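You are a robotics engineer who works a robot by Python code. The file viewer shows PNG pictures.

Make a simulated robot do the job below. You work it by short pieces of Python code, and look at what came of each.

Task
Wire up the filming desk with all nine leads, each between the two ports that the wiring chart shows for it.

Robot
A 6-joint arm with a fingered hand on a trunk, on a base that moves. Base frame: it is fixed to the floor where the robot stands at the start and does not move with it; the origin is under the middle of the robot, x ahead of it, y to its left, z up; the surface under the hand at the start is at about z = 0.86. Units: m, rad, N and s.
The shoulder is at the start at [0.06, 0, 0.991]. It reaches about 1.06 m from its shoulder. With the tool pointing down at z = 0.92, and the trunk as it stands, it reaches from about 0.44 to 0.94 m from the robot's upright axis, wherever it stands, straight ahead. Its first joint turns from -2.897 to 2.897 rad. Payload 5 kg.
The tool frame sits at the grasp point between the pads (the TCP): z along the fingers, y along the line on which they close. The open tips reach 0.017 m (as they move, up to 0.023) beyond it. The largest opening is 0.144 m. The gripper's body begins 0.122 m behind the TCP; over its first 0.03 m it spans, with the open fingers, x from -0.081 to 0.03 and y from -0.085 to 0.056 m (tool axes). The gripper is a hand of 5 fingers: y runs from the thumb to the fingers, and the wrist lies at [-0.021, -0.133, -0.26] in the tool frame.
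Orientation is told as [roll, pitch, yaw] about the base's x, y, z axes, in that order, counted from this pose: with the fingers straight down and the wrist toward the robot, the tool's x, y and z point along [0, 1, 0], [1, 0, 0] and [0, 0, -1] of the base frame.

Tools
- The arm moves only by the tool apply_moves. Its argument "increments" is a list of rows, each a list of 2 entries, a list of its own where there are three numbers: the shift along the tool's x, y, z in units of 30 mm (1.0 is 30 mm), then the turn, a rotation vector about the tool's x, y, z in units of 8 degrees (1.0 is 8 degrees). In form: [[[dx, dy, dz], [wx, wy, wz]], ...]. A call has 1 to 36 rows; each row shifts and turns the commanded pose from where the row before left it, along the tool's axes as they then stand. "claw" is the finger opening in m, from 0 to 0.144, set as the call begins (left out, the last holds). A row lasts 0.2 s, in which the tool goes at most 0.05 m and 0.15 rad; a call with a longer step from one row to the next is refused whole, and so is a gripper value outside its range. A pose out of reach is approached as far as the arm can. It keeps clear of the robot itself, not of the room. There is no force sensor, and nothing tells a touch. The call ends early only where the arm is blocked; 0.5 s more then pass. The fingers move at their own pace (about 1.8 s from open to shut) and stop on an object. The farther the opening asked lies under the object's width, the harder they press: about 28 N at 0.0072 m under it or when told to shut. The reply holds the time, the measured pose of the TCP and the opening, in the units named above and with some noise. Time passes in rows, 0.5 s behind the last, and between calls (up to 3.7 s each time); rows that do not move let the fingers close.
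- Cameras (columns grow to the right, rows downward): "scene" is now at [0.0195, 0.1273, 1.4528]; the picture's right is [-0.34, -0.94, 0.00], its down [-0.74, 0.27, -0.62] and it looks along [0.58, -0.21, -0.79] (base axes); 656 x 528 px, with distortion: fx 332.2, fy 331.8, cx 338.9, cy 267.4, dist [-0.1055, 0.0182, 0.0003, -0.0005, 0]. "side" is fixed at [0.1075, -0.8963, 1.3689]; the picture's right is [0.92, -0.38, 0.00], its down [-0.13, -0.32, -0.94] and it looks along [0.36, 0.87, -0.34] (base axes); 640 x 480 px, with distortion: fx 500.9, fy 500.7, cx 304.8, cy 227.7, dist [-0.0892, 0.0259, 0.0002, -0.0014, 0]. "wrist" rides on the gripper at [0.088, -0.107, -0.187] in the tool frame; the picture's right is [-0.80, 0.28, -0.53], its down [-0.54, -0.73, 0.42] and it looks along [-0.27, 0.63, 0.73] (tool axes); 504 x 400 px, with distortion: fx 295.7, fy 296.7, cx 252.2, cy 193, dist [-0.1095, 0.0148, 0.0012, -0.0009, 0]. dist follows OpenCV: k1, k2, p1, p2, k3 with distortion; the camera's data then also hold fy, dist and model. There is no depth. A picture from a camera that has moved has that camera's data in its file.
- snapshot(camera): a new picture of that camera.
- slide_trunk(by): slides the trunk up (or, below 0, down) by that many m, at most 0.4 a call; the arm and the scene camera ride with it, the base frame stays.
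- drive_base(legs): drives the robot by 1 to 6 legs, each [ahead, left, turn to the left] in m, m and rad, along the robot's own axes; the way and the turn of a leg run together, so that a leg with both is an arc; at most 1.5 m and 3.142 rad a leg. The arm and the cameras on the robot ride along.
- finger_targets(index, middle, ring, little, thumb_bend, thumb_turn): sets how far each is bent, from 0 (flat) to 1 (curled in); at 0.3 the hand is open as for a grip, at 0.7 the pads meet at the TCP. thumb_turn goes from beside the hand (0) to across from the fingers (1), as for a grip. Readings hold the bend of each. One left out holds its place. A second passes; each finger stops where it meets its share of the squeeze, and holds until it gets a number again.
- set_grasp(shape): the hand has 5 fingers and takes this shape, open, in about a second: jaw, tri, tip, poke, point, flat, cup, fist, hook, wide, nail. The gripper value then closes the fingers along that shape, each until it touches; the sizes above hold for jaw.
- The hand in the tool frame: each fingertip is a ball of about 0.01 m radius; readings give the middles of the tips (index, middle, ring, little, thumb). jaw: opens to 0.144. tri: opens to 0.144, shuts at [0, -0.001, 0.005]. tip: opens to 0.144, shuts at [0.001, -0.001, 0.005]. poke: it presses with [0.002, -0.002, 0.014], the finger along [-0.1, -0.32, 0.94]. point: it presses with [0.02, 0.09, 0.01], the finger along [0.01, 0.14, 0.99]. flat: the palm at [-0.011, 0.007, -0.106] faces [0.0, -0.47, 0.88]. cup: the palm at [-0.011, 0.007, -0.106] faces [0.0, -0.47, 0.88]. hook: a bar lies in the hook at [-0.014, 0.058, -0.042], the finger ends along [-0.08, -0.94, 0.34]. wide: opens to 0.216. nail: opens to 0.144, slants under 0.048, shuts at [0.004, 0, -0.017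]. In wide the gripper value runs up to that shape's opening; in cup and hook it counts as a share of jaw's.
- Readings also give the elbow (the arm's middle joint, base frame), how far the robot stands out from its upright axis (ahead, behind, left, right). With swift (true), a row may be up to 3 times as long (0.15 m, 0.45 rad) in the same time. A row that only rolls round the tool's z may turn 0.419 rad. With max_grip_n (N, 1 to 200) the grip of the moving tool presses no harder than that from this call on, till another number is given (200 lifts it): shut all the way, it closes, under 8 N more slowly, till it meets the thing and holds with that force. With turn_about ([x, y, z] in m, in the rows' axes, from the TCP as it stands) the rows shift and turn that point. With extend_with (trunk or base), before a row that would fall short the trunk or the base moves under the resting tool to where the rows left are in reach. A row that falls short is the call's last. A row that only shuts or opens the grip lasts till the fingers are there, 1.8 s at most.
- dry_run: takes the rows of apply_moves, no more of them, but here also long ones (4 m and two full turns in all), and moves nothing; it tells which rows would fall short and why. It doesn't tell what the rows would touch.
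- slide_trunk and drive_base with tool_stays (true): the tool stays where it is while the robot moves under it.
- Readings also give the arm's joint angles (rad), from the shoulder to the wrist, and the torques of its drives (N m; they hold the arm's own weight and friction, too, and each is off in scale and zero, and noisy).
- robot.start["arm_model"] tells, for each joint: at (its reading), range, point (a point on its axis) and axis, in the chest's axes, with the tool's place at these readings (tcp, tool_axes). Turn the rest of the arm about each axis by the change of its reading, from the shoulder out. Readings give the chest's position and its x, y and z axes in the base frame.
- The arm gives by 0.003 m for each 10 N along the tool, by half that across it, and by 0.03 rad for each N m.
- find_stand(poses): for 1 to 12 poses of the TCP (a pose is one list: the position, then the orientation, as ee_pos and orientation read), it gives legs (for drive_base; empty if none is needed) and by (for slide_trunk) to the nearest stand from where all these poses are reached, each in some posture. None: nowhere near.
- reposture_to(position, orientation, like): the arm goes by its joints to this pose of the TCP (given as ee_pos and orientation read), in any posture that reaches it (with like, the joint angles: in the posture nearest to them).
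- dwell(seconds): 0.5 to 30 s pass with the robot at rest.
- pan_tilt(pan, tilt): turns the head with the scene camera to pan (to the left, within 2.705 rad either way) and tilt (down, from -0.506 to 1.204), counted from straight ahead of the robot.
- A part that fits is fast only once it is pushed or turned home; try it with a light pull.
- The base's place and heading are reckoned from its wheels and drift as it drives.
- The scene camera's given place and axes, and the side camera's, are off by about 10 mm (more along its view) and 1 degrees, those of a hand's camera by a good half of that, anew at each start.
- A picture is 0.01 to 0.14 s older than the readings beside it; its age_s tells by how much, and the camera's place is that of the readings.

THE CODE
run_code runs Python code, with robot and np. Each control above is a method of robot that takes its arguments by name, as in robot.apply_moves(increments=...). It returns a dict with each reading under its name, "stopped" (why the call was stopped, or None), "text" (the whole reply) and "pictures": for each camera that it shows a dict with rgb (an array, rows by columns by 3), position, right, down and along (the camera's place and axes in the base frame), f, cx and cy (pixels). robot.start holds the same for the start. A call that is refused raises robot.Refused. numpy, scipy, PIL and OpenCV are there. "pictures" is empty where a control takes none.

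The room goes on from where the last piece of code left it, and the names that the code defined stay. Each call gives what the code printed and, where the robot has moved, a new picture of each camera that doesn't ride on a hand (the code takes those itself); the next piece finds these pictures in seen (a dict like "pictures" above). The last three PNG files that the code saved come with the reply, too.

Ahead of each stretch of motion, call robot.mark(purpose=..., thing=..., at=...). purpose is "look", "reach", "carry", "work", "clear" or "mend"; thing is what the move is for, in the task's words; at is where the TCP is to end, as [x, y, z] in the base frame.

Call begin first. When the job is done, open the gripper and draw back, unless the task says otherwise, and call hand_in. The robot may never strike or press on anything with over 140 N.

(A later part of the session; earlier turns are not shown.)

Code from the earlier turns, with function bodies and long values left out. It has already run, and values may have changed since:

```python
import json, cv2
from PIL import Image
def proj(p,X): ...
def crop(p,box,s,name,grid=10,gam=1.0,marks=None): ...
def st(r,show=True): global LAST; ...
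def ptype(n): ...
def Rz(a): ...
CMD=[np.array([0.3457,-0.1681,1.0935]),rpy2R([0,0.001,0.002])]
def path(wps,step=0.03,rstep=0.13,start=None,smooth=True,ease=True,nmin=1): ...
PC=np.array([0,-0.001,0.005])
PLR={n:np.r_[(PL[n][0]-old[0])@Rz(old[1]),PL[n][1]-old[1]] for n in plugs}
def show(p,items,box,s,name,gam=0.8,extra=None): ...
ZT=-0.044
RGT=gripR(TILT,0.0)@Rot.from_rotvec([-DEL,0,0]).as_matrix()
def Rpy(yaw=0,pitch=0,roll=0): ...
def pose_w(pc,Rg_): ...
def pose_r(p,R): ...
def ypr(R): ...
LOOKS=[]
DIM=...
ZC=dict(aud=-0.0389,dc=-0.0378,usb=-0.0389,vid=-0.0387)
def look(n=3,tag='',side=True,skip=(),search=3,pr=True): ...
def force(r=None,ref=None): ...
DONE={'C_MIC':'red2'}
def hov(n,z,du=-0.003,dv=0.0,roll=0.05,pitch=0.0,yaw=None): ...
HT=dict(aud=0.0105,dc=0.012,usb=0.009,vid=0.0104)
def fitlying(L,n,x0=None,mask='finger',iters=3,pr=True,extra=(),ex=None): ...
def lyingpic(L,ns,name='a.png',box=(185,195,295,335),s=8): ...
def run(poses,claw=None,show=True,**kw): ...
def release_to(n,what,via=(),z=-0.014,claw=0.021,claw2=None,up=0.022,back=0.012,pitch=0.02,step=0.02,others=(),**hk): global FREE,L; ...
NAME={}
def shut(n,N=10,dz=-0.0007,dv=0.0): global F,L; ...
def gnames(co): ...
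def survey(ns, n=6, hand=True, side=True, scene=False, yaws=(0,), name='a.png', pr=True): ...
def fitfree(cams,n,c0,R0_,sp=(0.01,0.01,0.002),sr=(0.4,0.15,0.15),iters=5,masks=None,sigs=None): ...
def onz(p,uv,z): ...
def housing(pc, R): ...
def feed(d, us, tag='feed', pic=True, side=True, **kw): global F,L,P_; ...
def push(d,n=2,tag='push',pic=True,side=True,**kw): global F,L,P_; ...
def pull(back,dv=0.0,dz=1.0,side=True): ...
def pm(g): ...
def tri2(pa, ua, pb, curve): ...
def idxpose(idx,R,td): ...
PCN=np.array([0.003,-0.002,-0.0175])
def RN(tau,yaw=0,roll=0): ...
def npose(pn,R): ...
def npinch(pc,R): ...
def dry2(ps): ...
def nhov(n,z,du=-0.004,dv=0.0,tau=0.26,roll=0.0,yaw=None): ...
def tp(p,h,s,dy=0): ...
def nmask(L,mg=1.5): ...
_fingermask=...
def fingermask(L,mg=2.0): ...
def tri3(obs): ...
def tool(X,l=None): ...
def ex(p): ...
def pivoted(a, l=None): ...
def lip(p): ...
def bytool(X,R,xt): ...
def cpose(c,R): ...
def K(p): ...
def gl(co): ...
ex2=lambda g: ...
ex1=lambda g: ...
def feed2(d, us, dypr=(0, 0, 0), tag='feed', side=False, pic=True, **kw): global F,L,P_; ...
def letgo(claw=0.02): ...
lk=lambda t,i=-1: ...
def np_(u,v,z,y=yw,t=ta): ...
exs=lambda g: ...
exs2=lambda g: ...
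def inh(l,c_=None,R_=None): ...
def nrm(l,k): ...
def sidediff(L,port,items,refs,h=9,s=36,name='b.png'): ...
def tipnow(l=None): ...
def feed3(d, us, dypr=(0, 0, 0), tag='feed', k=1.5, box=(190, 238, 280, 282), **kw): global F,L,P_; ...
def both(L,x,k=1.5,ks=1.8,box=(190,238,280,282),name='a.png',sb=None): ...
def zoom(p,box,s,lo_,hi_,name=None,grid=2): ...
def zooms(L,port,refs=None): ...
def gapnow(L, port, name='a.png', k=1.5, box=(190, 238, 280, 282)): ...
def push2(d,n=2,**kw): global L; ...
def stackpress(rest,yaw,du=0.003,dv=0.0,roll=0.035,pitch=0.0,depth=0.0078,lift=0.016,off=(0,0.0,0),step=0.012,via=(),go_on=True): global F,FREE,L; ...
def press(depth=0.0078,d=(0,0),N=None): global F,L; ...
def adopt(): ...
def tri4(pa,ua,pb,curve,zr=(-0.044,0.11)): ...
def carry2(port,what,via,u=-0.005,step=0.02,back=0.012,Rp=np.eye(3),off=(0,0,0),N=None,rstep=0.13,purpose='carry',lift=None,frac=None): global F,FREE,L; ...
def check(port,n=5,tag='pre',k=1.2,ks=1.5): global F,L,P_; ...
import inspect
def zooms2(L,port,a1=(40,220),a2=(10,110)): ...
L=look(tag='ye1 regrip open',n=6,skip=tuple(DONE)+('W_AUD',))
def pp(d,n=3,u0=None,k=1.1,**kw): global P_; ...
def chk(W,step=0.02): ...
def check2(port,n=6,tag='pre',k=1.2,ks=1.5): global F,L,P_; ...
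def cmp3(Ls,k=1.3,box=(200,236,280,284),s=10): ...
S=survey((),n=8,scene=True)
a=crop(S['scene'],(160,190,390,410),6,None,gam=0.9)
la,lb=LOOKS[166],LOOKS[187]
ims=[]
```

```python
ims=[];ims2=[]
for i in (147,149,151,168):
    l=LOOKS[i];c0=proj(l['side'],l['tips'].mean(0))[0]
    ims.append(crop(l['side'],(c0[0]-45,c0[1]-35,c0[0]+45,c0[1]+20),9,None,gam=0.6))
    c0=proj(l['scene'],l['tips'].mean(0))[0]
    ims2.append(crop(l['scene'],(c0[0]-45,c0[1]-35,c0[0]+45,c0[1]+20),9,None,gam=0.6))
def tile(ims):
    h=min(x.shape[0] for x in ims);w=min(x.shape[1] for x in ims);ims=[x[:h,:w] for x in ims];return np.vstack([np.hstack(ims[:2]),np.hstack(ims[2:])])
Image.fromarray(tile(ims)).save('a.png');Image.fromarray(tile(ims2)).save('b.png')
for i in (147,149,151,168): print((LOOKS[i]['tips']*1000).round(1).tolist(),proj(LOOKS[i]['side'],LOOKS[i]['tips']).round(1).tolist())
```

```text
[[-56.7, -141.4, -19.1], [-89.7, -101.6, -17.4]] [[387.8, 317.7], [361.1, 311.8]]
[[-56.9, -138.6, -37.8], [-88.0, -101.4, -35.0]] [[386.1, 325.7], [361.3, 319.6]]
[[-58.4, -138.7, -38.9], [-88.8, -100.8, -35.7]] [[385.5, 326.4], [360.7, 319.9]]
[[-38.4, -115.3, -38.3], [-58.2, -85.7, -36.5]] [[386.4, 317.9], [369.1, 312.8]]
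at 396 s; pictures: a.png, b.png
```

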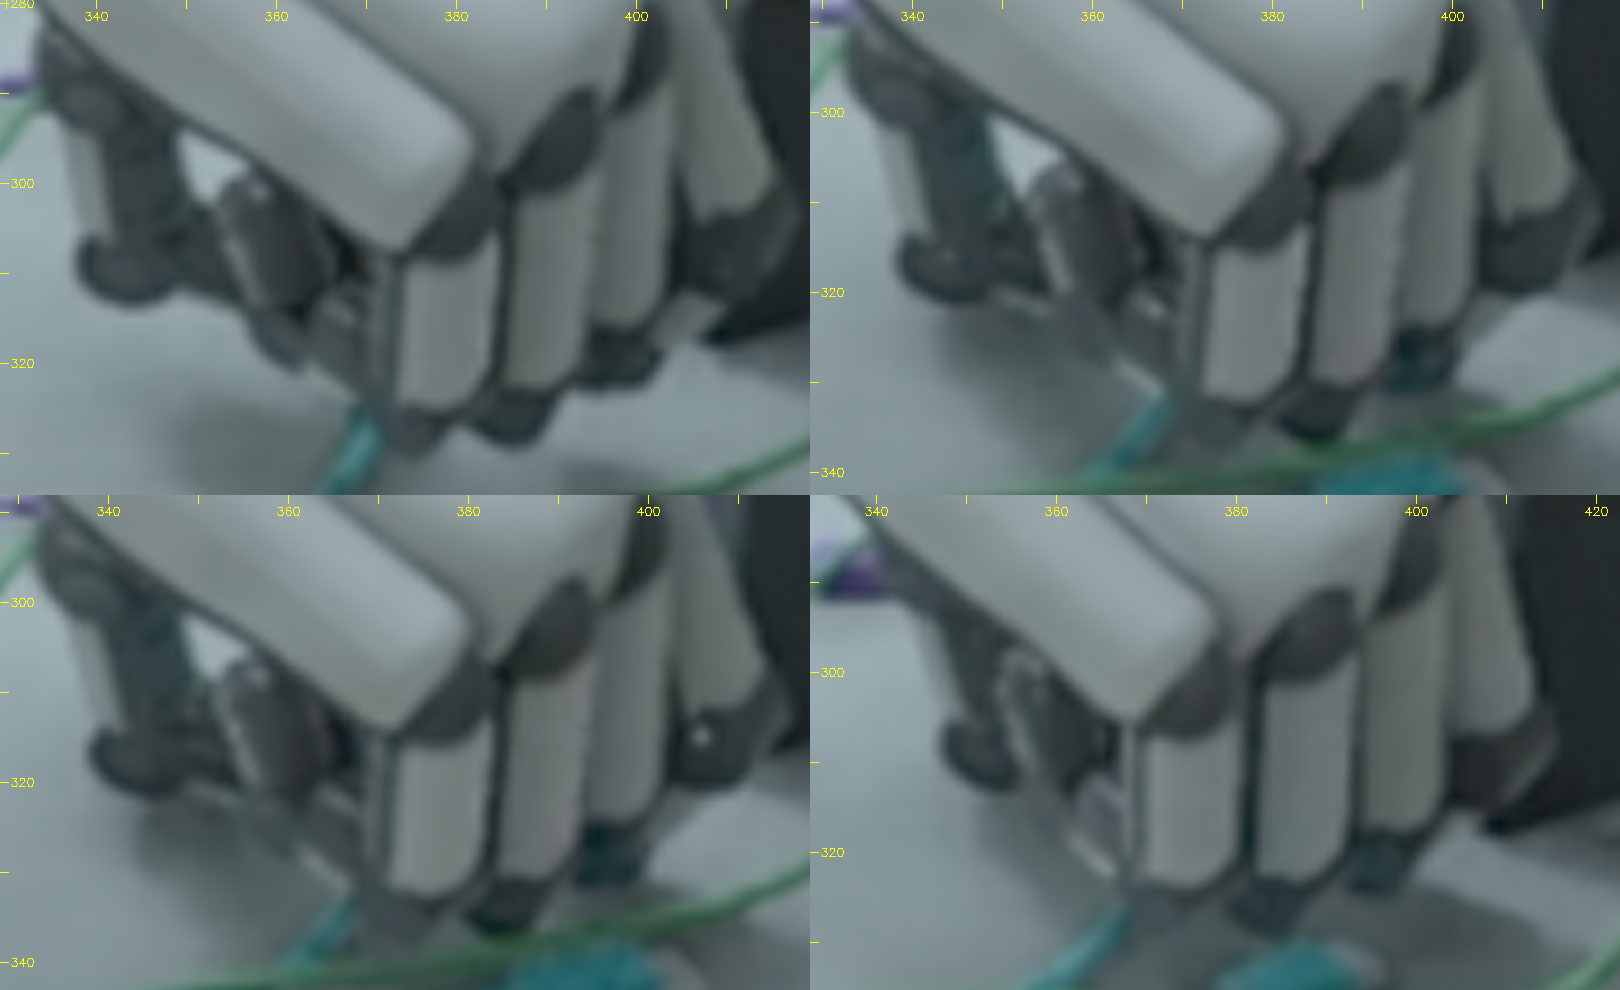

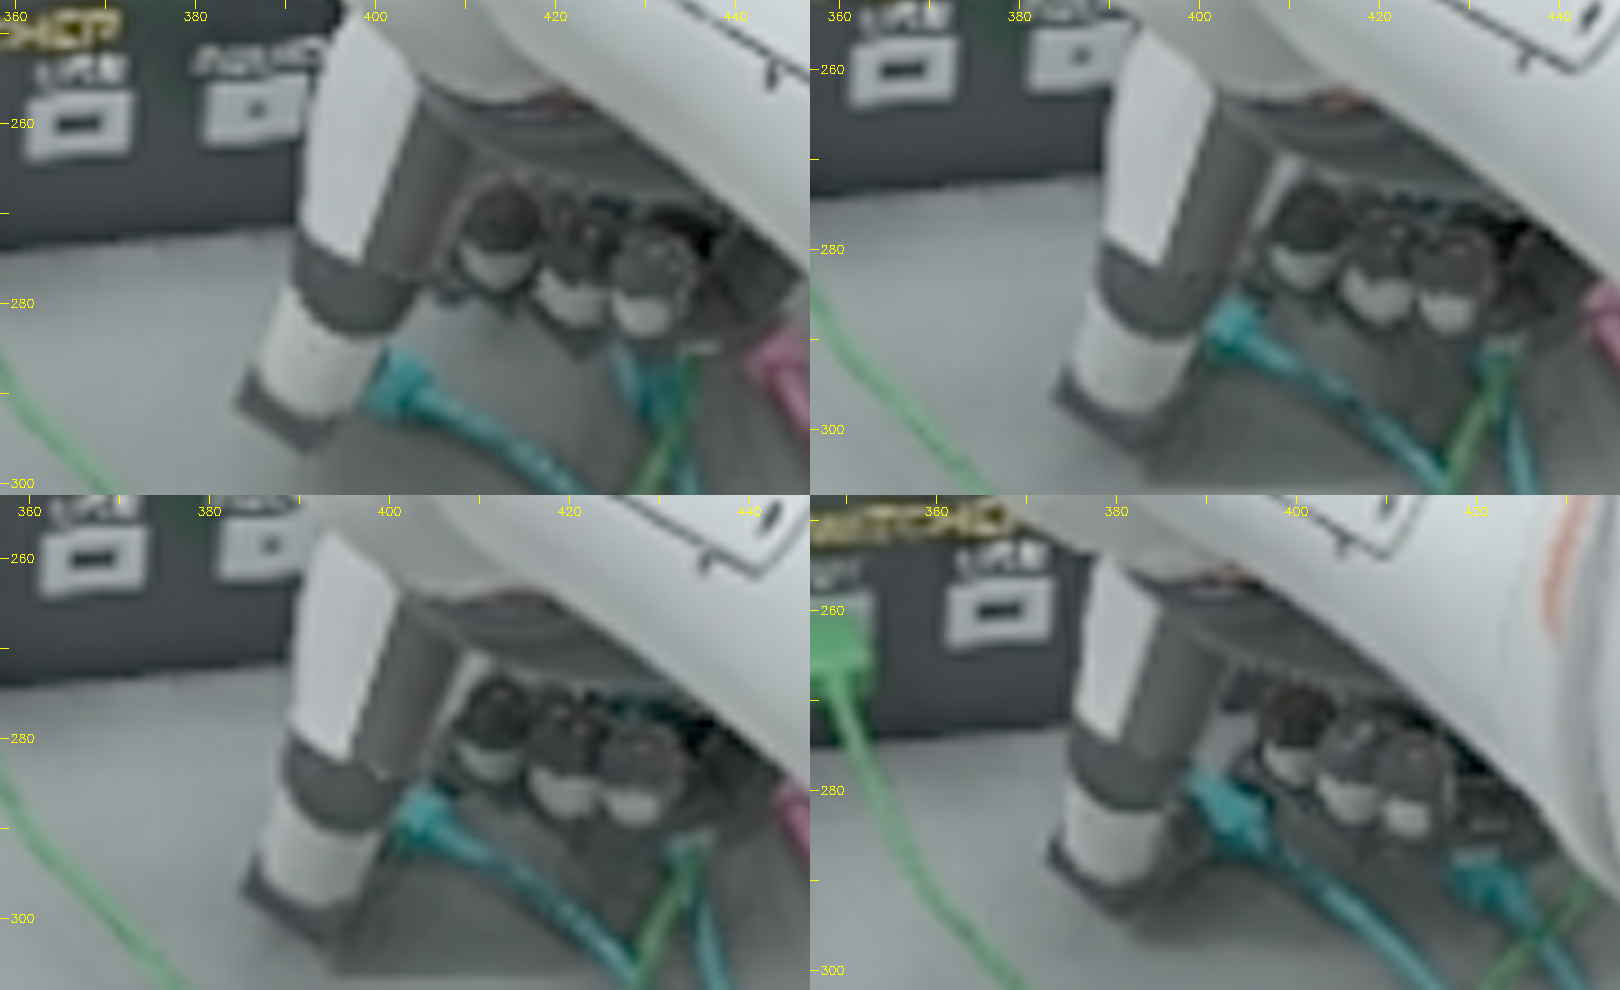

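```python
def trin(obsv,x0):
    from scipy.optimize import least_squares
    r=least_squares(lambda x:np.concatenate([proj(p,x/1000)[0]-np.array(u) for p,u in obsv]),np.array(x0,float));return r.x,np.abs(r.fun).max().round(1)
l=LOOKS[149];y=ypr(l['R'])[0]
for nm,ob in (('thumb IP',[(l['cam'],(249,324)),(l['side'],(344,315.3)),(l['scene'],(390,298))]),('thumb IP2',[(l['cam'],(249,324)),(l['side'],(344,315.3))]),('index PIP',[(l['cam'],(318,150)),(l['side'],(409,314))])):
    X,er=trin(ob,l['tips'].mean(0)*1000);print(nm,X.round(1),er,((X-l['tips'].mean(0)*1000)@Rz(y)).round(1))
print(((l['tips']-l['tips'].mean(0))@Rz(y)*1000).round(1),l['tips'][:,2])
crop(l['cam'],(170,110,370,360),4,'a.png',gam=0.75)
cur=dict(orange=[(289,238),(270,249),(250,258),(235,262),(220,265),(213,270),(215,276),(230,279),(260,279),(280,276),(302,271)],
 blue=[(303,244),(290,251),(270,261),(250,271),(238,278),(234,284),(240,289),(255,289),(280,280),(300,271),(315,264),(333,260)],
 red=[(277,234),(262,243),(245,251),(228,261),(215,266),(205,265),(204,261),(215,253),(235,246),(264,242)],
 purple=[(342,268),(325,276),(305,291),(290,306),(275,317),(258,318),(250,313),(260,304),(280,296),(300,293),(332,289)])
sp=dict(orange=[(235.8,283),(235.5,295),(235.8,305),(234.5,315),(234,330),(232,343),(225,360),(240,371.5),(262,364),(278,335),(286,305)],
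 blue=[(258.3,280),(259,290),(260,300),(260.5,315),(262,330),(268,348),(283,358.5),(300,348),(305.5,330),(306,310),(307.5,295),(308,280)],
 red=[(213.5,284),(213,295),(213.5,310),(215,325),(219,342),(225,356),(203,377.5),(180,357),(184,332),(193,311)],
 purple=[(328,275),(332,290),(338,303),(347,318),(362,333),(367.5,346),(354,359.5),(335,345),(326,328),(329,312)])
for k in sp: print(k,[tri4(S['scene'],u,S['side'],cur[k][:7] if i<6 else cur[k][4:],zr=(-0.044,0.01))[0] for i,u in enumerate(sp[k])])
```

```text
thumb IP [-113.   -85.   -26.9] 2.5 [-6.5 53.2  9.5]
thumb IP2 [-113.   -85.2  -26.2] 1.8 [-6.6 53.1 10.2]
index PIP [ -36.  -185.3   12.8] 4.3 [-17.  -72.9  49.2]
[[ -1.  -24.2  -1.4]
 [  1.   24.2   1.4]] [-0.0378 -0.035 ]
orange [[-55.0, 258.0, 5.0], [-81.0, 259.0, -8.0], [-107.0, 256.0, -15.0], [-130.0, 258.0, -22.0], [-166.0, 257.0, -30.0], [-199.0, 258.0, -32.0], [-237.0, 267.0, -36.0], [-262.0, 238.0, -41.0], [-277.0, 193.0, -9.0], [-178.0, 170.0, -44.0], [-92.0, 152.0, -40.0]]
blue [[-44.0, 210.0, 0.0], [-72.0, 208.0, -7.0], [-99.0, 205.0, -13.0], [-136.0, 204.0, -23.0], [-173.0, 200.0, -31.0], [-216.0, 188.0, -37.0], [-243.0, 160.0, -40.0], [-248.0, 126.0, -10.0], [-183.0, 114.0, -32.0], [-135.0, 109.0, -22.0], [-100.0, 103.0, -10.0], [-57.0, 98.0, -2.0]]
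red [[-58.0, 306.0, 10.0], [-77.0, 308.0, -6.0], [-113.0, 303.0, -19.0], [-153.0, 295.0, -24.0], [-194.0, 283.0, -31.0], [-229.0, 267.0, -33.0], [-266.0, 305.0, -44.0], [-213.0, 358.0, -43.0], [-151.0, 363.0, -38.0], [-85.0, 358.0, -40.0]]
purple [[-44.0, 51.0, -3.0], [-88.0, 48.0, -12.0], [-123.0, 39.0, -21.0], [-159.0, 25.0, -33.0], [-202.0, 2.0, -37.0], [-235.0, -2.0, -39.0], [-264.0, 29.0, -40.0], [-222.0, 59.0, -41.0], [-172.0, 71.0, -43.0], [-126.0, 60.0, -42.0]]
at 396 s; pictures: a.png
```

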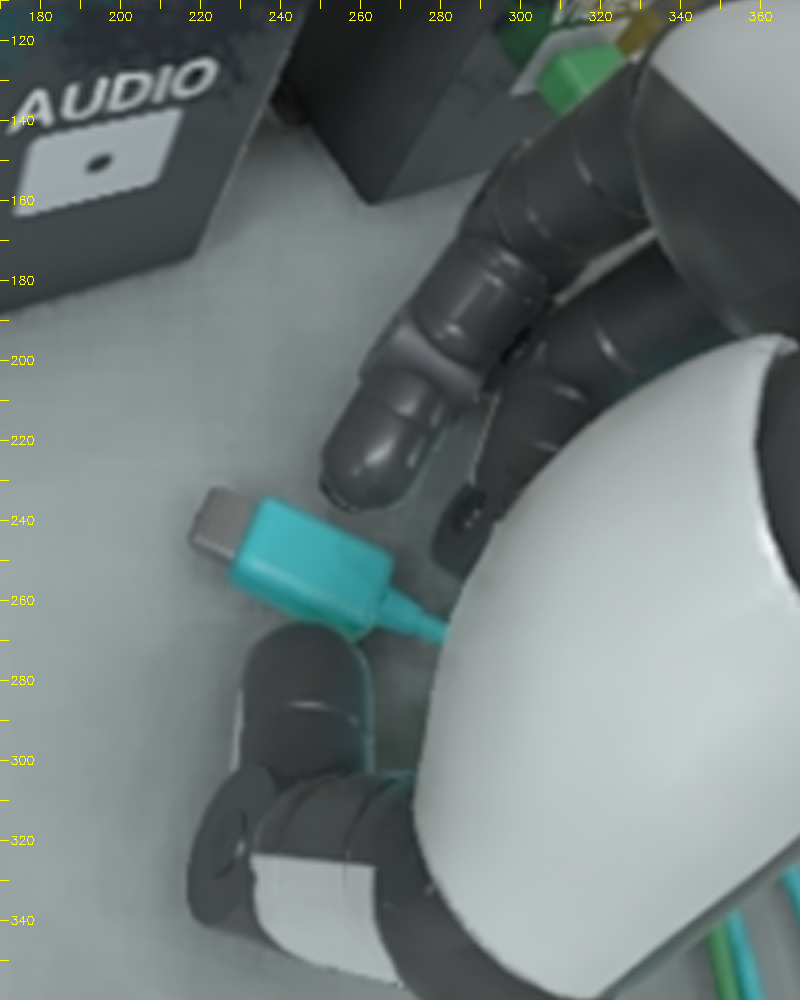

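```python
l=lk('pi2 shut');c0=proj(l['side'],l['tips'].mean(0))[0]
crop(l['side'],(c0[0]-75,c0[1]-45,c0[0]+40,c0[1]+35),10,'a.png',gam=0.6)
def fitstand(S,n,x0,cams=('side','scene')):
    Lx=dict(S);Lx['cam']=S[cams[0]]
    return fitlying(Lx,n,x0=np.array(x0,float),mask='none',extra=[S[c] for c in cams[1:]],iters=5)
for n,x0 in (('red1',(-0.068,0.356,0,-0.2)),('wh1',PLR['wh1']),('wh2',PLR['wh2']),('or2',PLR['or2']),('pu1',(-0.06,0.022,0,-0.5)),('ye2',(-0.053,-0.344,0,-0.5))):
    PLR[n]=fitstand(S,n,x0,cams=('side',) if n=='ye2' else ('side','scene'))
for px in [(186,279),(175,315),(162,360)]: print([tri4(S['scene'],px,S['side'],[(272,232),(230,240),(180,249)],zr=(-0.044,-0.01))],(onz(S['scene'],np.array(px,float),-0.032)*1000).round(0))
its=[(PLR[k][:3],Rz(PLR[k][3]),ptype(k)) for k in('red1','wh1','wh2','or2','pu1')]
Image.fromarray(np.vstack([show(S['scene'],its,(180,270,360,325),8,None,0.9),show(S['side'],its,(240,228,384,300),10,None,0.9)])).save('b.png')
```

```text
lying red1 [-66.6 352.3 -38.9] -0.22 moved [ 1.35 -3.71 -0.02] cost/n 4.0
lying wh1 [-77.2 264.9 -38.9] 0.001 moved [ 0.18  1.63 -0.  ] cost/n 14.5
lying wh2 [-77.7 233.7 -38.9] 0.091 moved [ 0.28  0.33 -0.02] cost/n 8.5
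lying or2 [-65.5 149.9 -37.8] -0.116 moved [-0.6   0.45  0.  ] cost/n 3.8
lying pu1 [-52.7  32.  -37.8] -0.361 moved [ 7.3  10.    0.14] cost/n 2.4
lying ye2 [ -48.2 -345.4  -38.9] -0.753 moved [ 4.75 -1.44 -0.25] cost/n 0.8
[([-2.0, 384.0, -10.0], np.float64(16.2))] [ 28. 397. -32.]
[([-107.0, 389.0, -28.0], np.float64(0.4))] [-103.  391.  -32.]
[([-233.0, 382.0, -25.0], np.float64(0.3))] [-227.  385.  -32.]
at 396 s; pictures: a.png, b.png
```

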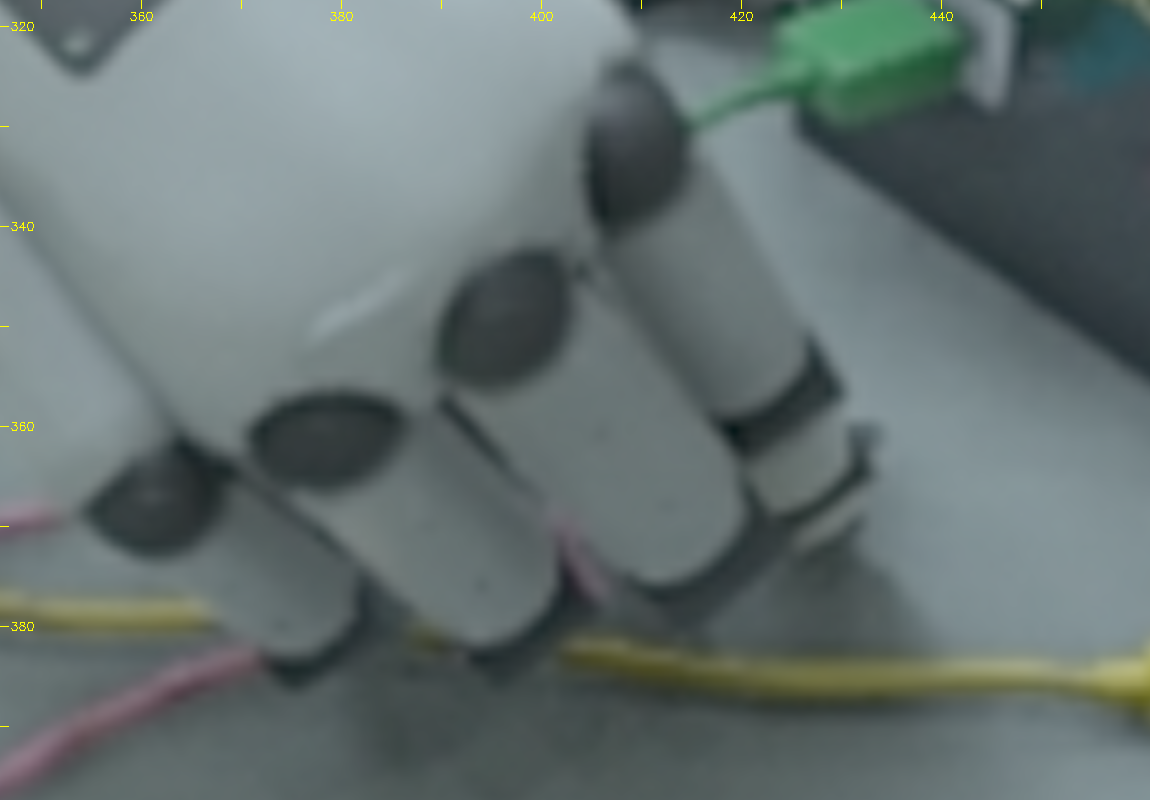

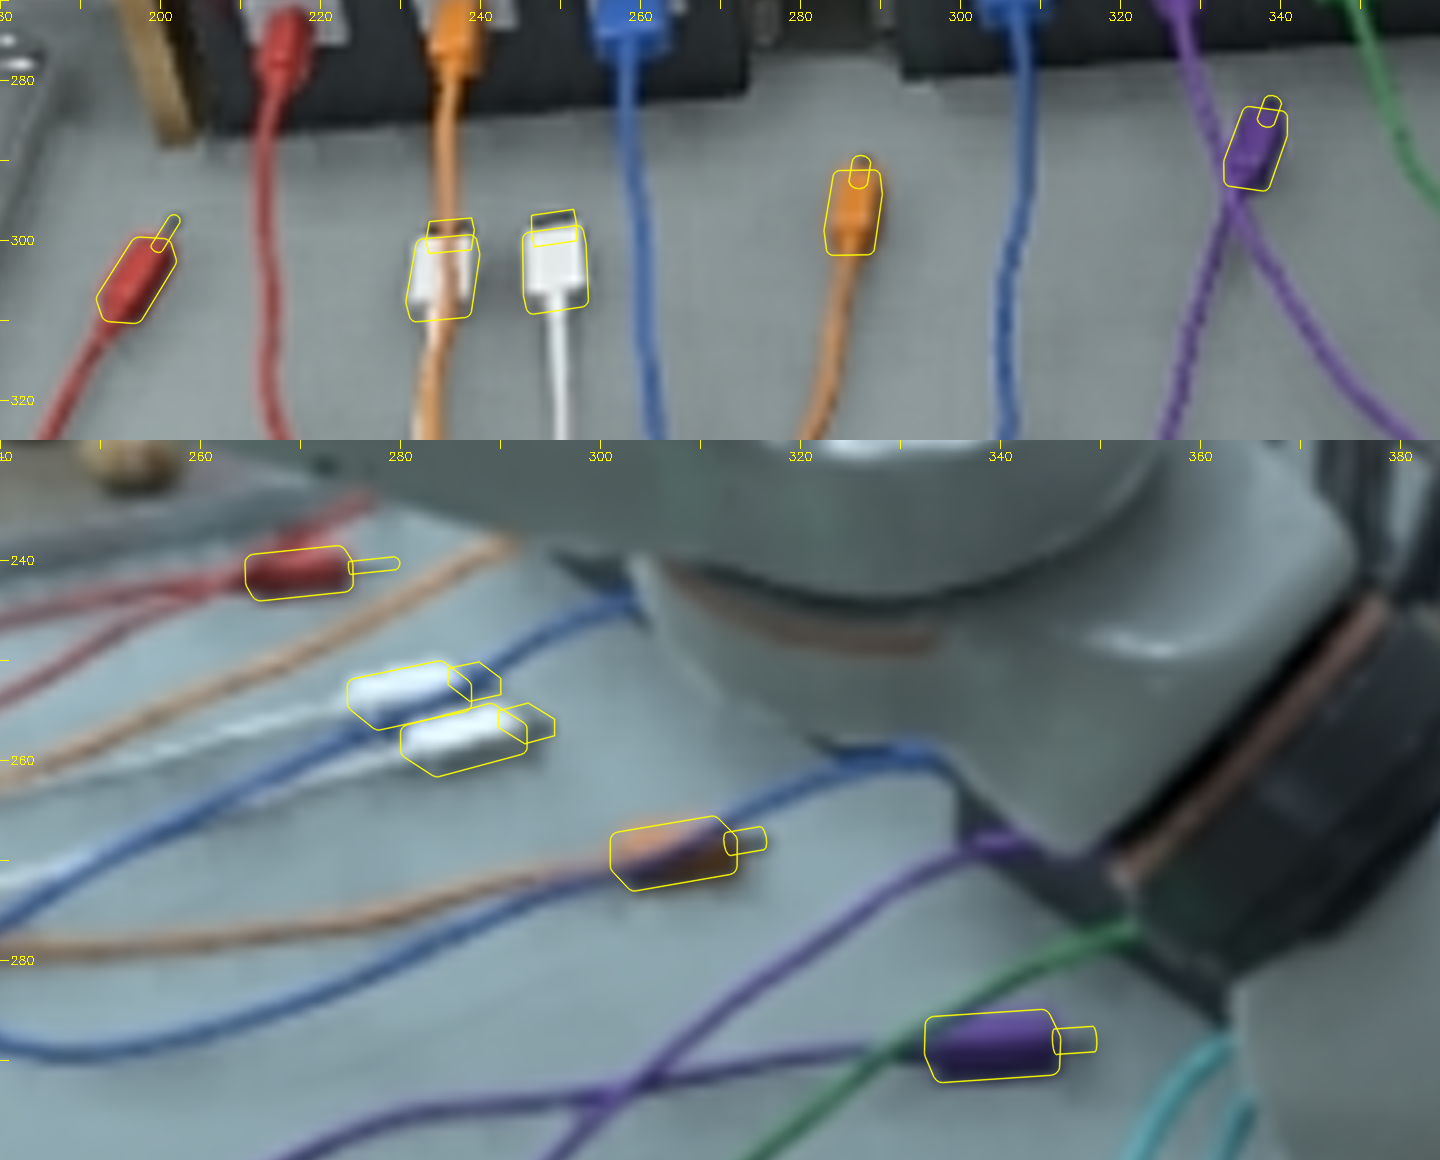

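```python
cp,cR=pose_r(*CMD)
PLR['pi1']=np.array([-0.075,-0.224,-0.0378,-0.1])
via=[(-0.060,-0.278,0.028),(-0.078,-0.236,0.012)]
H=hov('pi1',-0.014,pitch=0.0,du=-0.004,dv=0.001,roll=0.07)
print(chk([(cp+[-0.012,0,0.022],cR)]+[(np.array(p),cR) for p in via]+[H]))
release_to('pi1','pink plug for H_C',via,claw=0.02,du=-0.004,dv=0.001,roll=0.07,pitch=0.0,step=0.02)
```

```text
(9, np.float64(36.3))
t 399.3 stop None uvz [-0.0839 -0.2231 -0.0102] err mm [-1.6  0.   0.1] rot [ 0.001 -0.004  0.005] w 0.0193 
   tips [0.0019, 0.0199, 0.0059] [-0.0003, -0.0217, 0.0044] tau [0.99, -17.28, -0.12, -13.89, -1.93, -0.59, -0.04] chestz 0.8601
look pi1 hover 1 ports; pinch [ -79.4 -222.2  -14.4] ypr [-0.096 -0.005  0.071] | vs cmd [-0.5  0.4 -0.4] [ 0.004 -0.005  0.   ] tipdist 41.7
lying pi1 [ -62.1 -225.2  -37.8] -0.491 moved [12.92 -1.17 -0.39] cost/n 5.1
at 399 s; pictures: scene, side, a.png
```

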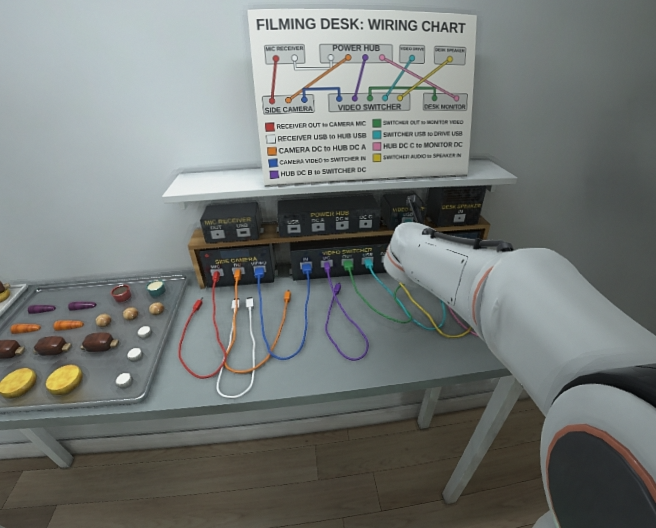

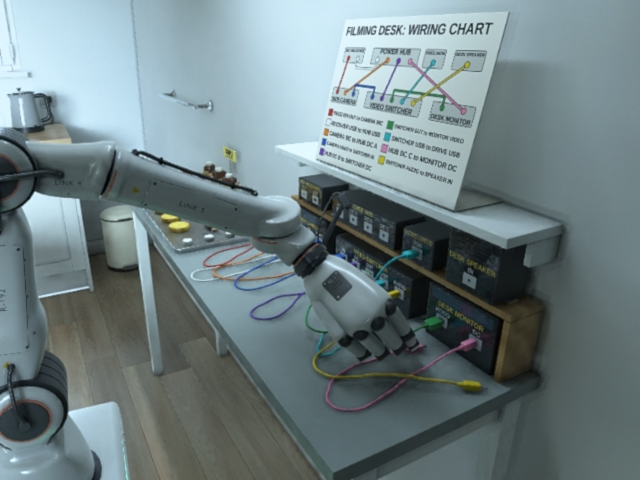

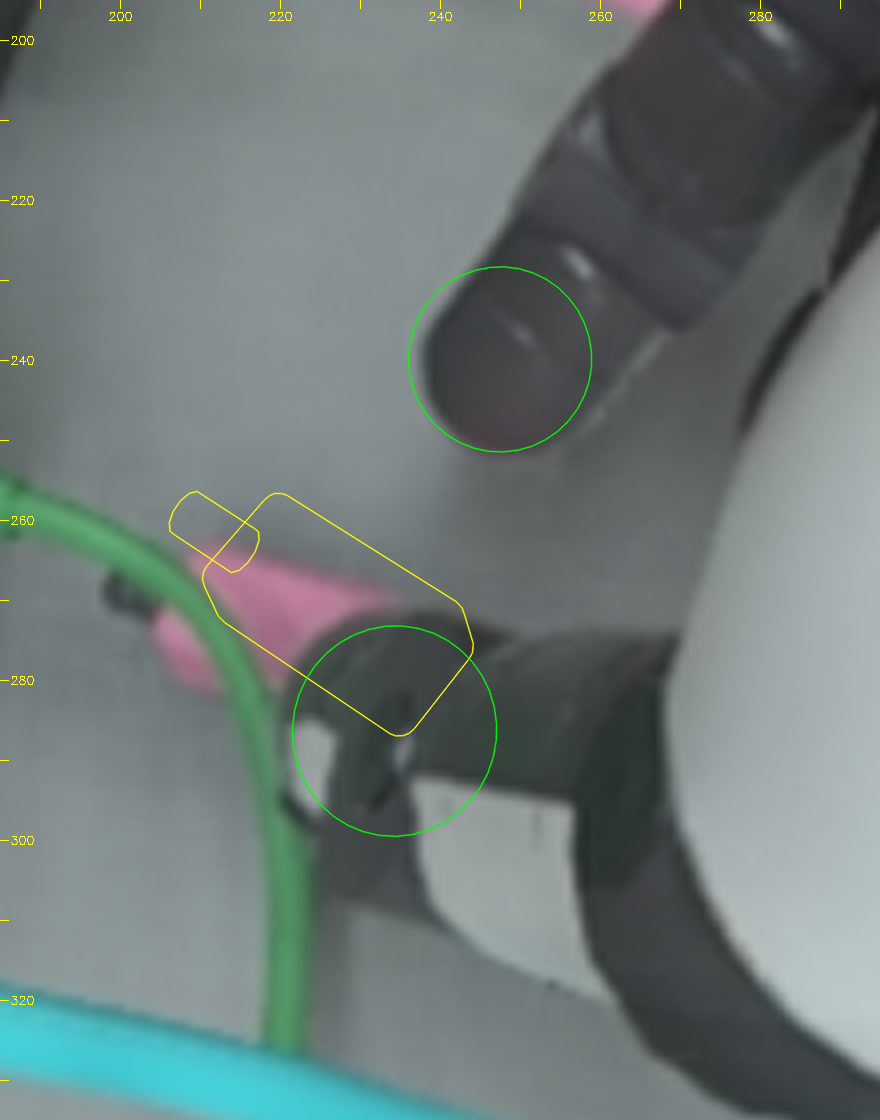

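```python
def notcol(L,n):
    pass
PLR['pi1']=fitlying(L,'pi1',x0=np.array([-0.056,-0.222,0,-0.1]),iters=5)
lyingpic(L,('pi1',),box=(150,195,295,345),s=7)
c0=proj(L['side'],PLR['pi1'][:3])[0]
show(L['side'],[(PLR['pi1'][:3],Rz(PLR['pi1'][3]),'dc')],(c0[0]-75,c0[1]-50,c0[0]+75,c0[1]+50),9,'b.png',0.7);
```

```text
lying pi1 [ -58.6 -220.6  -37.8] -0.225 moved [-2.6   1.42 -0.12] cost/n 9.2
at 399 s; pictures: a.png, b.png
```

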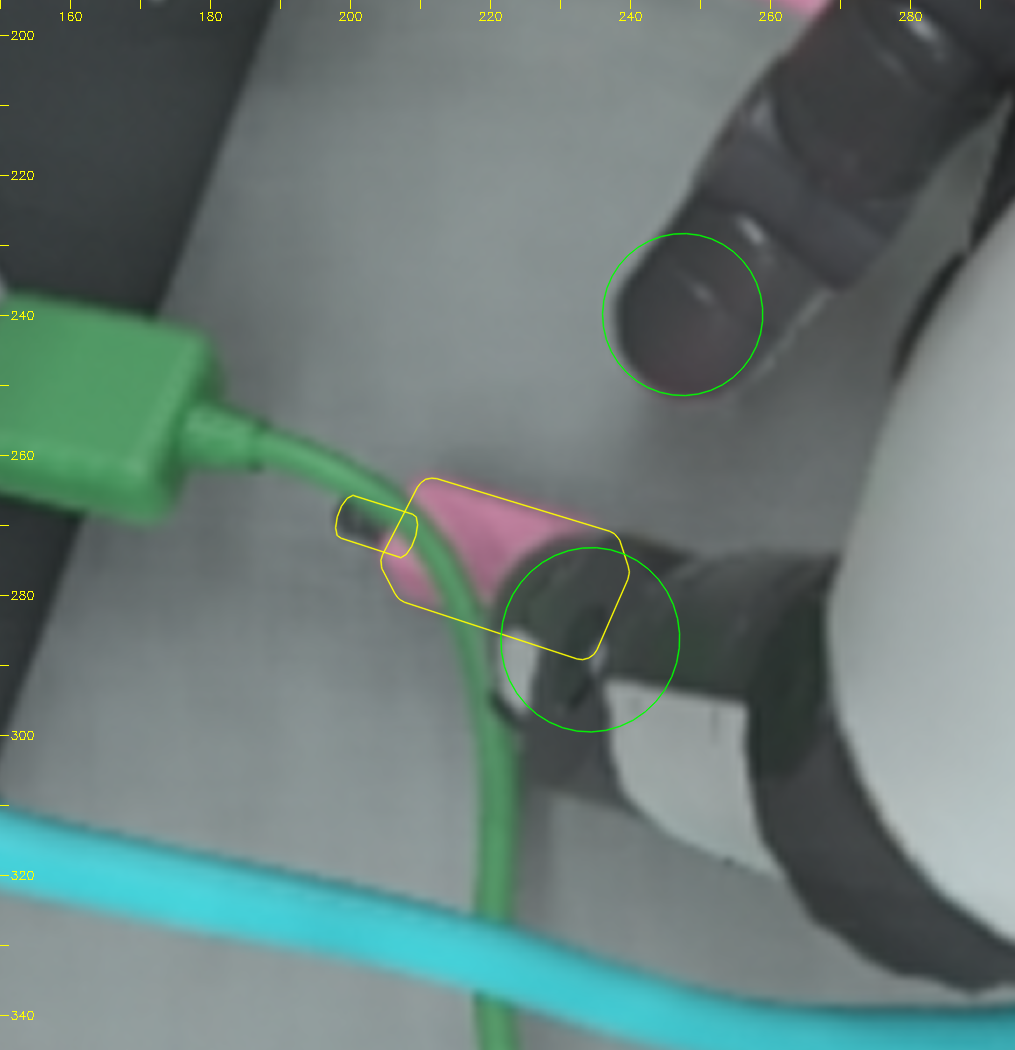

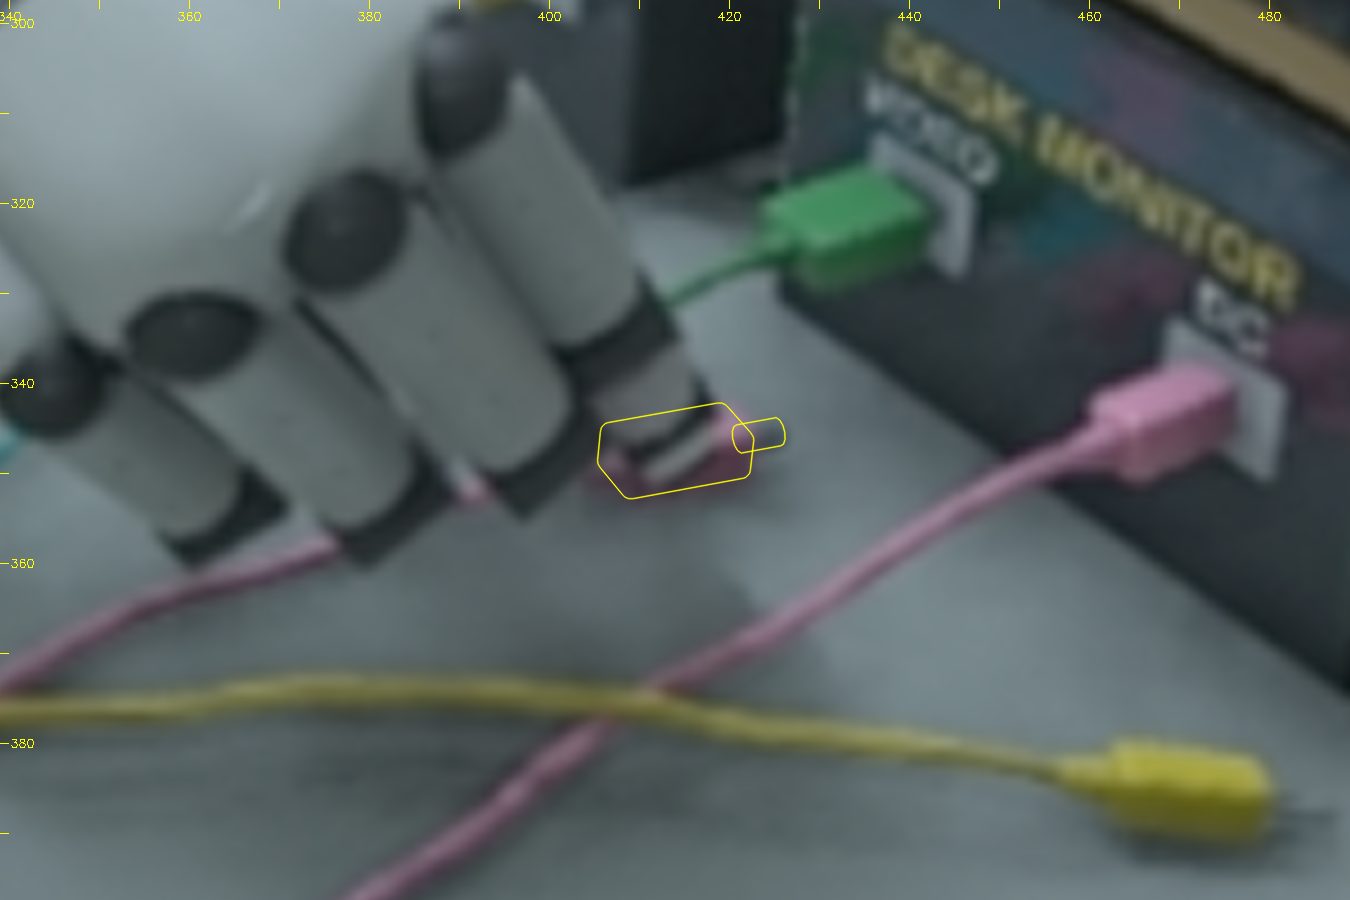

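```python
CUR=('pi1','H_C');PLR['pi1'][3]=-0.19
def down2(n,pre,claw=None,zf=-0.036,step=0.007,others=(),**k):
    global L
    robot.mark(purpose='reach',thing=NAME[n],at=pose_w(*hov(n,zf,**k))[0].tolist())
    W=[hov(n,z,**{**k,'du':du}) for du,z in pre]+[hov(n,zf,**k)]
    ps=path([pose_w(*w) for w in W],step=step,rstep=0.08);print('rows',len(ps),'camera',min(housing(*pose_r(*p)) for p in ps))
    run(ps,claw=claw,max_grip_n=20,show=False)
    L=look(tag=n+' open',n=4,skip=tuple(DONE));print(force(),(L['tips']*1000).round(1).tolist())
    for m in (n,)+tuple(others): PLR[m]=fitlying(L,m)
    print('tips in plug frame',(((L['tips']-PLR[n][:3])@Rz(PLR[n][3]))*1000).round(1).tolist())
    lyingpic(L,(n,)+tuple(others),name='b.png')
down2('pi1',[(-0.018,-0.028),(-0.007,-0.0315)],du=-0.0045,dv=0.0007,roll=0.08,pitch=0.0)
```

```text
rows 6 camera 53.9
look pi1 open 1 ports; pinch [ -62.5 -218.6  -33.4] ypr [-0.179 -0.005  0.079] | vs cmd [0.3 0.4 2.6] [ 0.011 -0.004 -0.002] tipdist 41.0
[-0.5  0.9 -2.1] [[-65.7, -238.6, -34.2], [-58.4, -198.3, -32.7]]
lying pi1 [ -60.4 -220.7  -37.8] -0.211 moved [-1.8  -0.13 -0.02] cost/n 5.8
tips in plug frame [[-1.4, -18.6, 3.6], [-2.8, 22.3, 5.1]]
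at 401 s; pictures: scene, side, b.png
```

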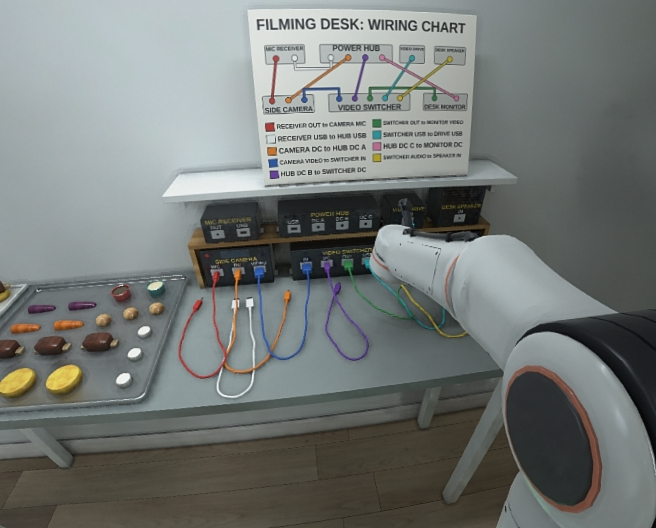

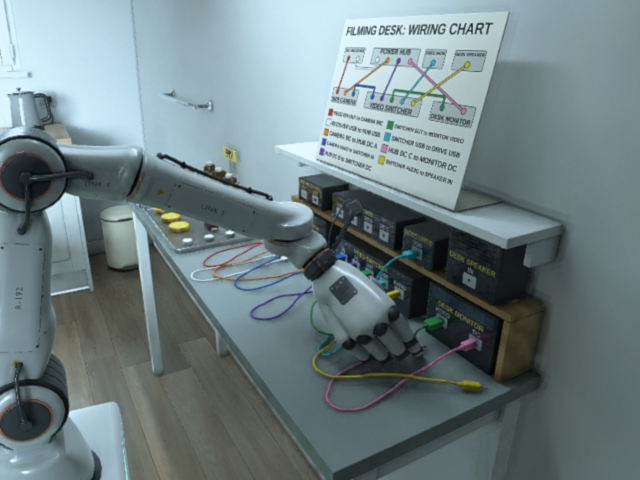

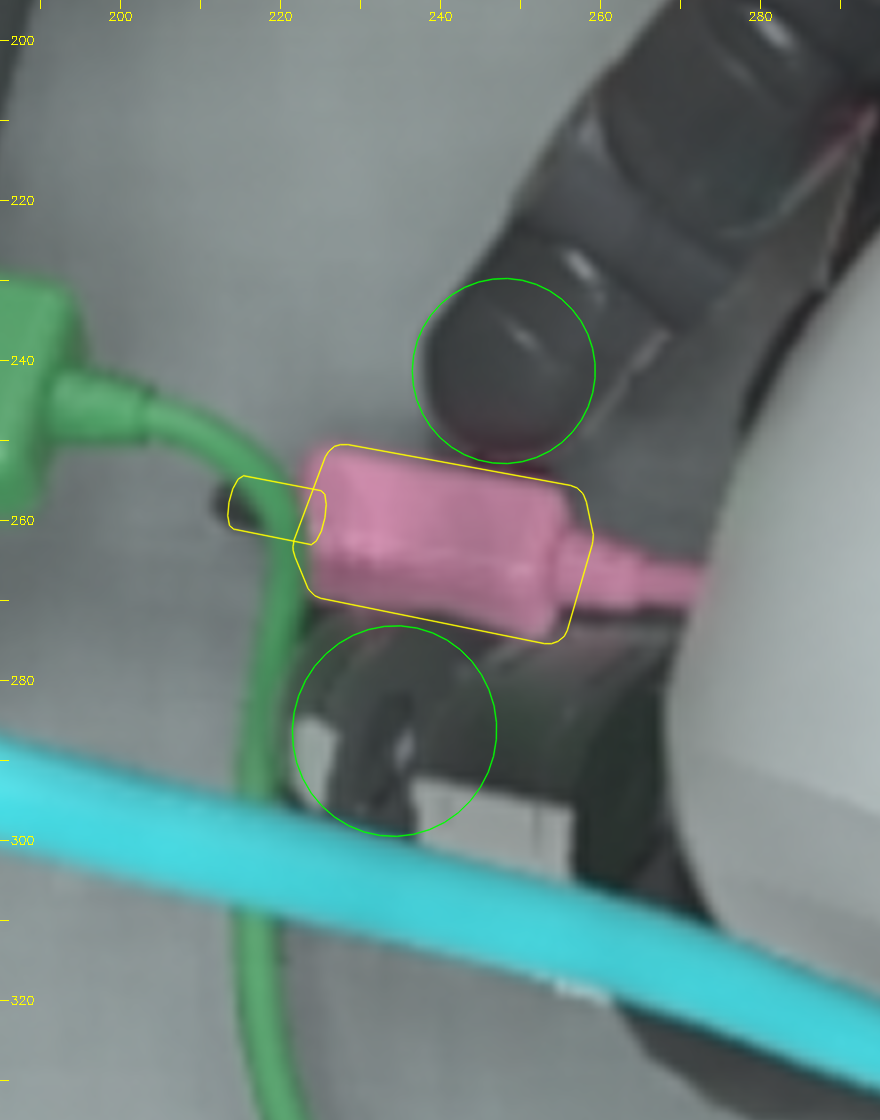

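```python
HUE=dict(re=358,**{'or':25},ye=53,gr=135,te=185,bl=220,pu=272,pi=330)
def cordmask(p,n,grow=2):
    hsv=cv2.cvtColor((np.clip(p['rgb'],0,255)/255).astype(np.float32),cv2.COLOR_RGB2HSV)
    chroma=p['rgb'].max(2).astype(float)-p['rgb'].min(2)
    m=(hsv[...,1]>0.3)&(chroma>28)
    if n[:2]!='wh': m&=abs((hsv[...,0]-HUE[n[:2]]+180)%360-180)>(20 if n[:2] in('re','or','ye') else 35)
    m=cv2.dilate(m.astype(np.uint8),cv2.getStructuringElement(cv2.MORPH_ELLIPSE,(2*grow+1,2*grow+1)))>0
    H_,W_=m.shape
    return lambda g:m[np.clip(g[...,1].round().astype(int),0,H_-1),np.clip(g[...,0].round().astype(int),0,W_-1)]
MASKN=[None]
def fingermask(L,mg=2.0):
    a=nmask(L,mg+0.5) if L['r']['shape']=='nail' else _fingermask(L,mg);b=cordmask(L['cam'],MASKN[0] or CUR[0])
    return lambda g:a(g)|b(g)
PLR['pi1']=fitlying(L,'pi1',iters=4)
tp=(L['tips']-PLR['pi1'][:3])@Rz(PLR['pi1'][3]);print((tp*1000).round(1))
shut('pi1',N=12,dz=0.0,dv=-0.001)
```

```text
lying pi1 [ -58.8 -220.8  -37.8] -0.203 moved [ 1.63 -0.09  0.01] cost/n 1.5
[[ -3.2 -18.9   3.6]
 [ -4.2  22.1   5.1]]
look pi1 shut 1 ports; pinch [ -61.8 -219.4  -33.2] ypr [-0.18  -0.006  0.081] | vs cmd [1.1 0.7 2.8] [ 0.01  -0.006 -0.001] tipdist 31.8
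[-0.8 -1.3 -2.4] [[-63.9, -234.4, -33.6], [-57.0, -203.3, -32.5]]
fit c [ -56.3 -218.8  -37.8] ypr [-0.193  0.    -0.001] TIP [ -34.4 -223.   -37.8] d [2.5 2.  0. ] [ 0.009  0.    -0.001] [-0.3 -0.1 -0. ] cost 25.6 sd [0.25 0.29 0.05 0.01 0.   0.03]
in hand [ 5.3  1.2 -4.8] [-0.013  0.005 -0.082]
at 402 s; pictures: scene, side, a.png
```

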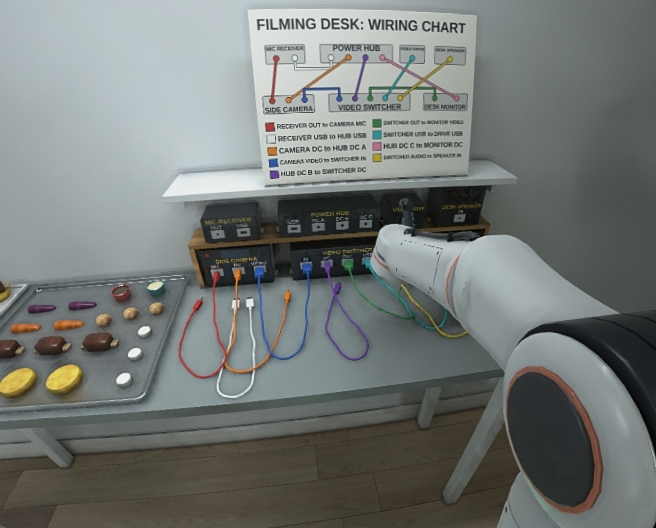

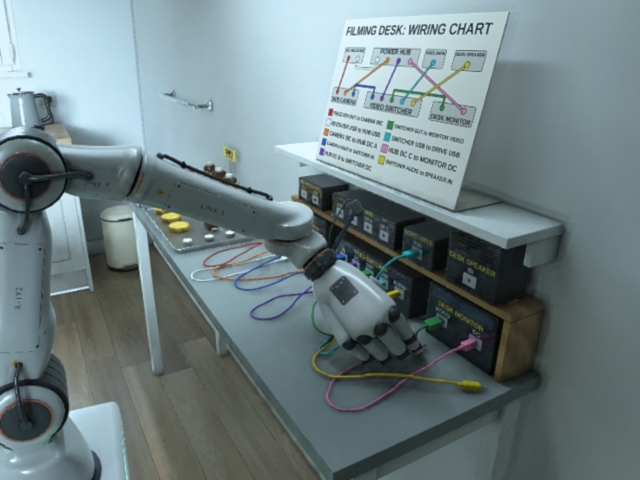

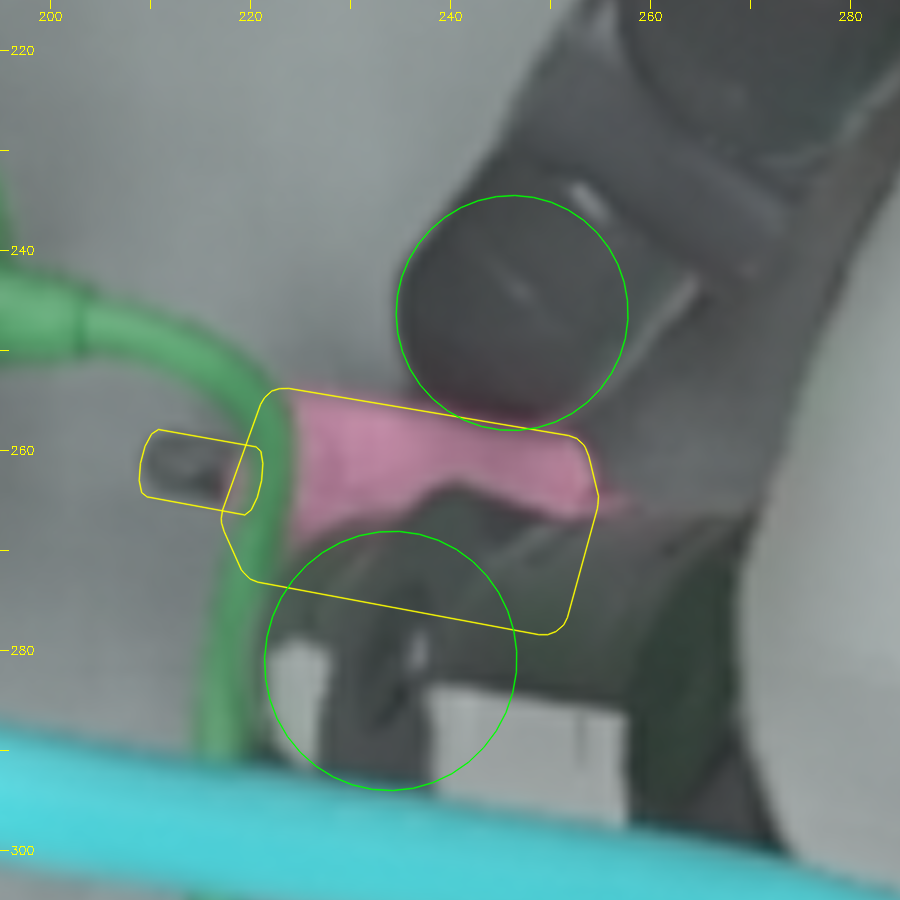

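```python
carry2('H_C','pink plug to H_C',[(-0.100,-0.217,-0.010),(-0.128,-0.205,0.045),(-0.134,-0.145,0.088),(-0.095,-0.062,0.105)],Rp=Rpy(0,-0.005,-0.04),N=15,off=(0,0.0005,0.0009),lift=(-0.010,0.001,0.011),step=0.02)
zooms2(L,'H_C',(30,190))
```

```text
rows 25 camera gap 55.5
look pi1 pre 0 ports; pinch [-32.8 -41.9 107.1] ypr [ 0.012 -0.015  0.04 ] | vs cmd [-0.2  0.1  0.7] [-0.002 -0.005 -0.002] tipdist 30.0
[] 0.0023 [0.0009, 0.013, 0.0062] [-0.0007, -0.0169, 0.0055] [0. 0. 0.]
fit c [-28.7 -40.3 101.6] ypr [ 0.004  0.038 -0.039] TIP [ -6.5 -40.2 100.8] d [-1.1  0.1 -0.8] [0.007 0.048 0.003] [-0. -0. -0.] cost 30.8 sd [0.39 0.33 0.64 0.02 0.04 0.05]
tip by calibration [-5.2  0.5  1.7] by picture [-6.5  0.8 -0.2]
port at [205.36 260.84] [383.3 235.1]
at 407 s; pictures: scene, side, a.png, b.png
```

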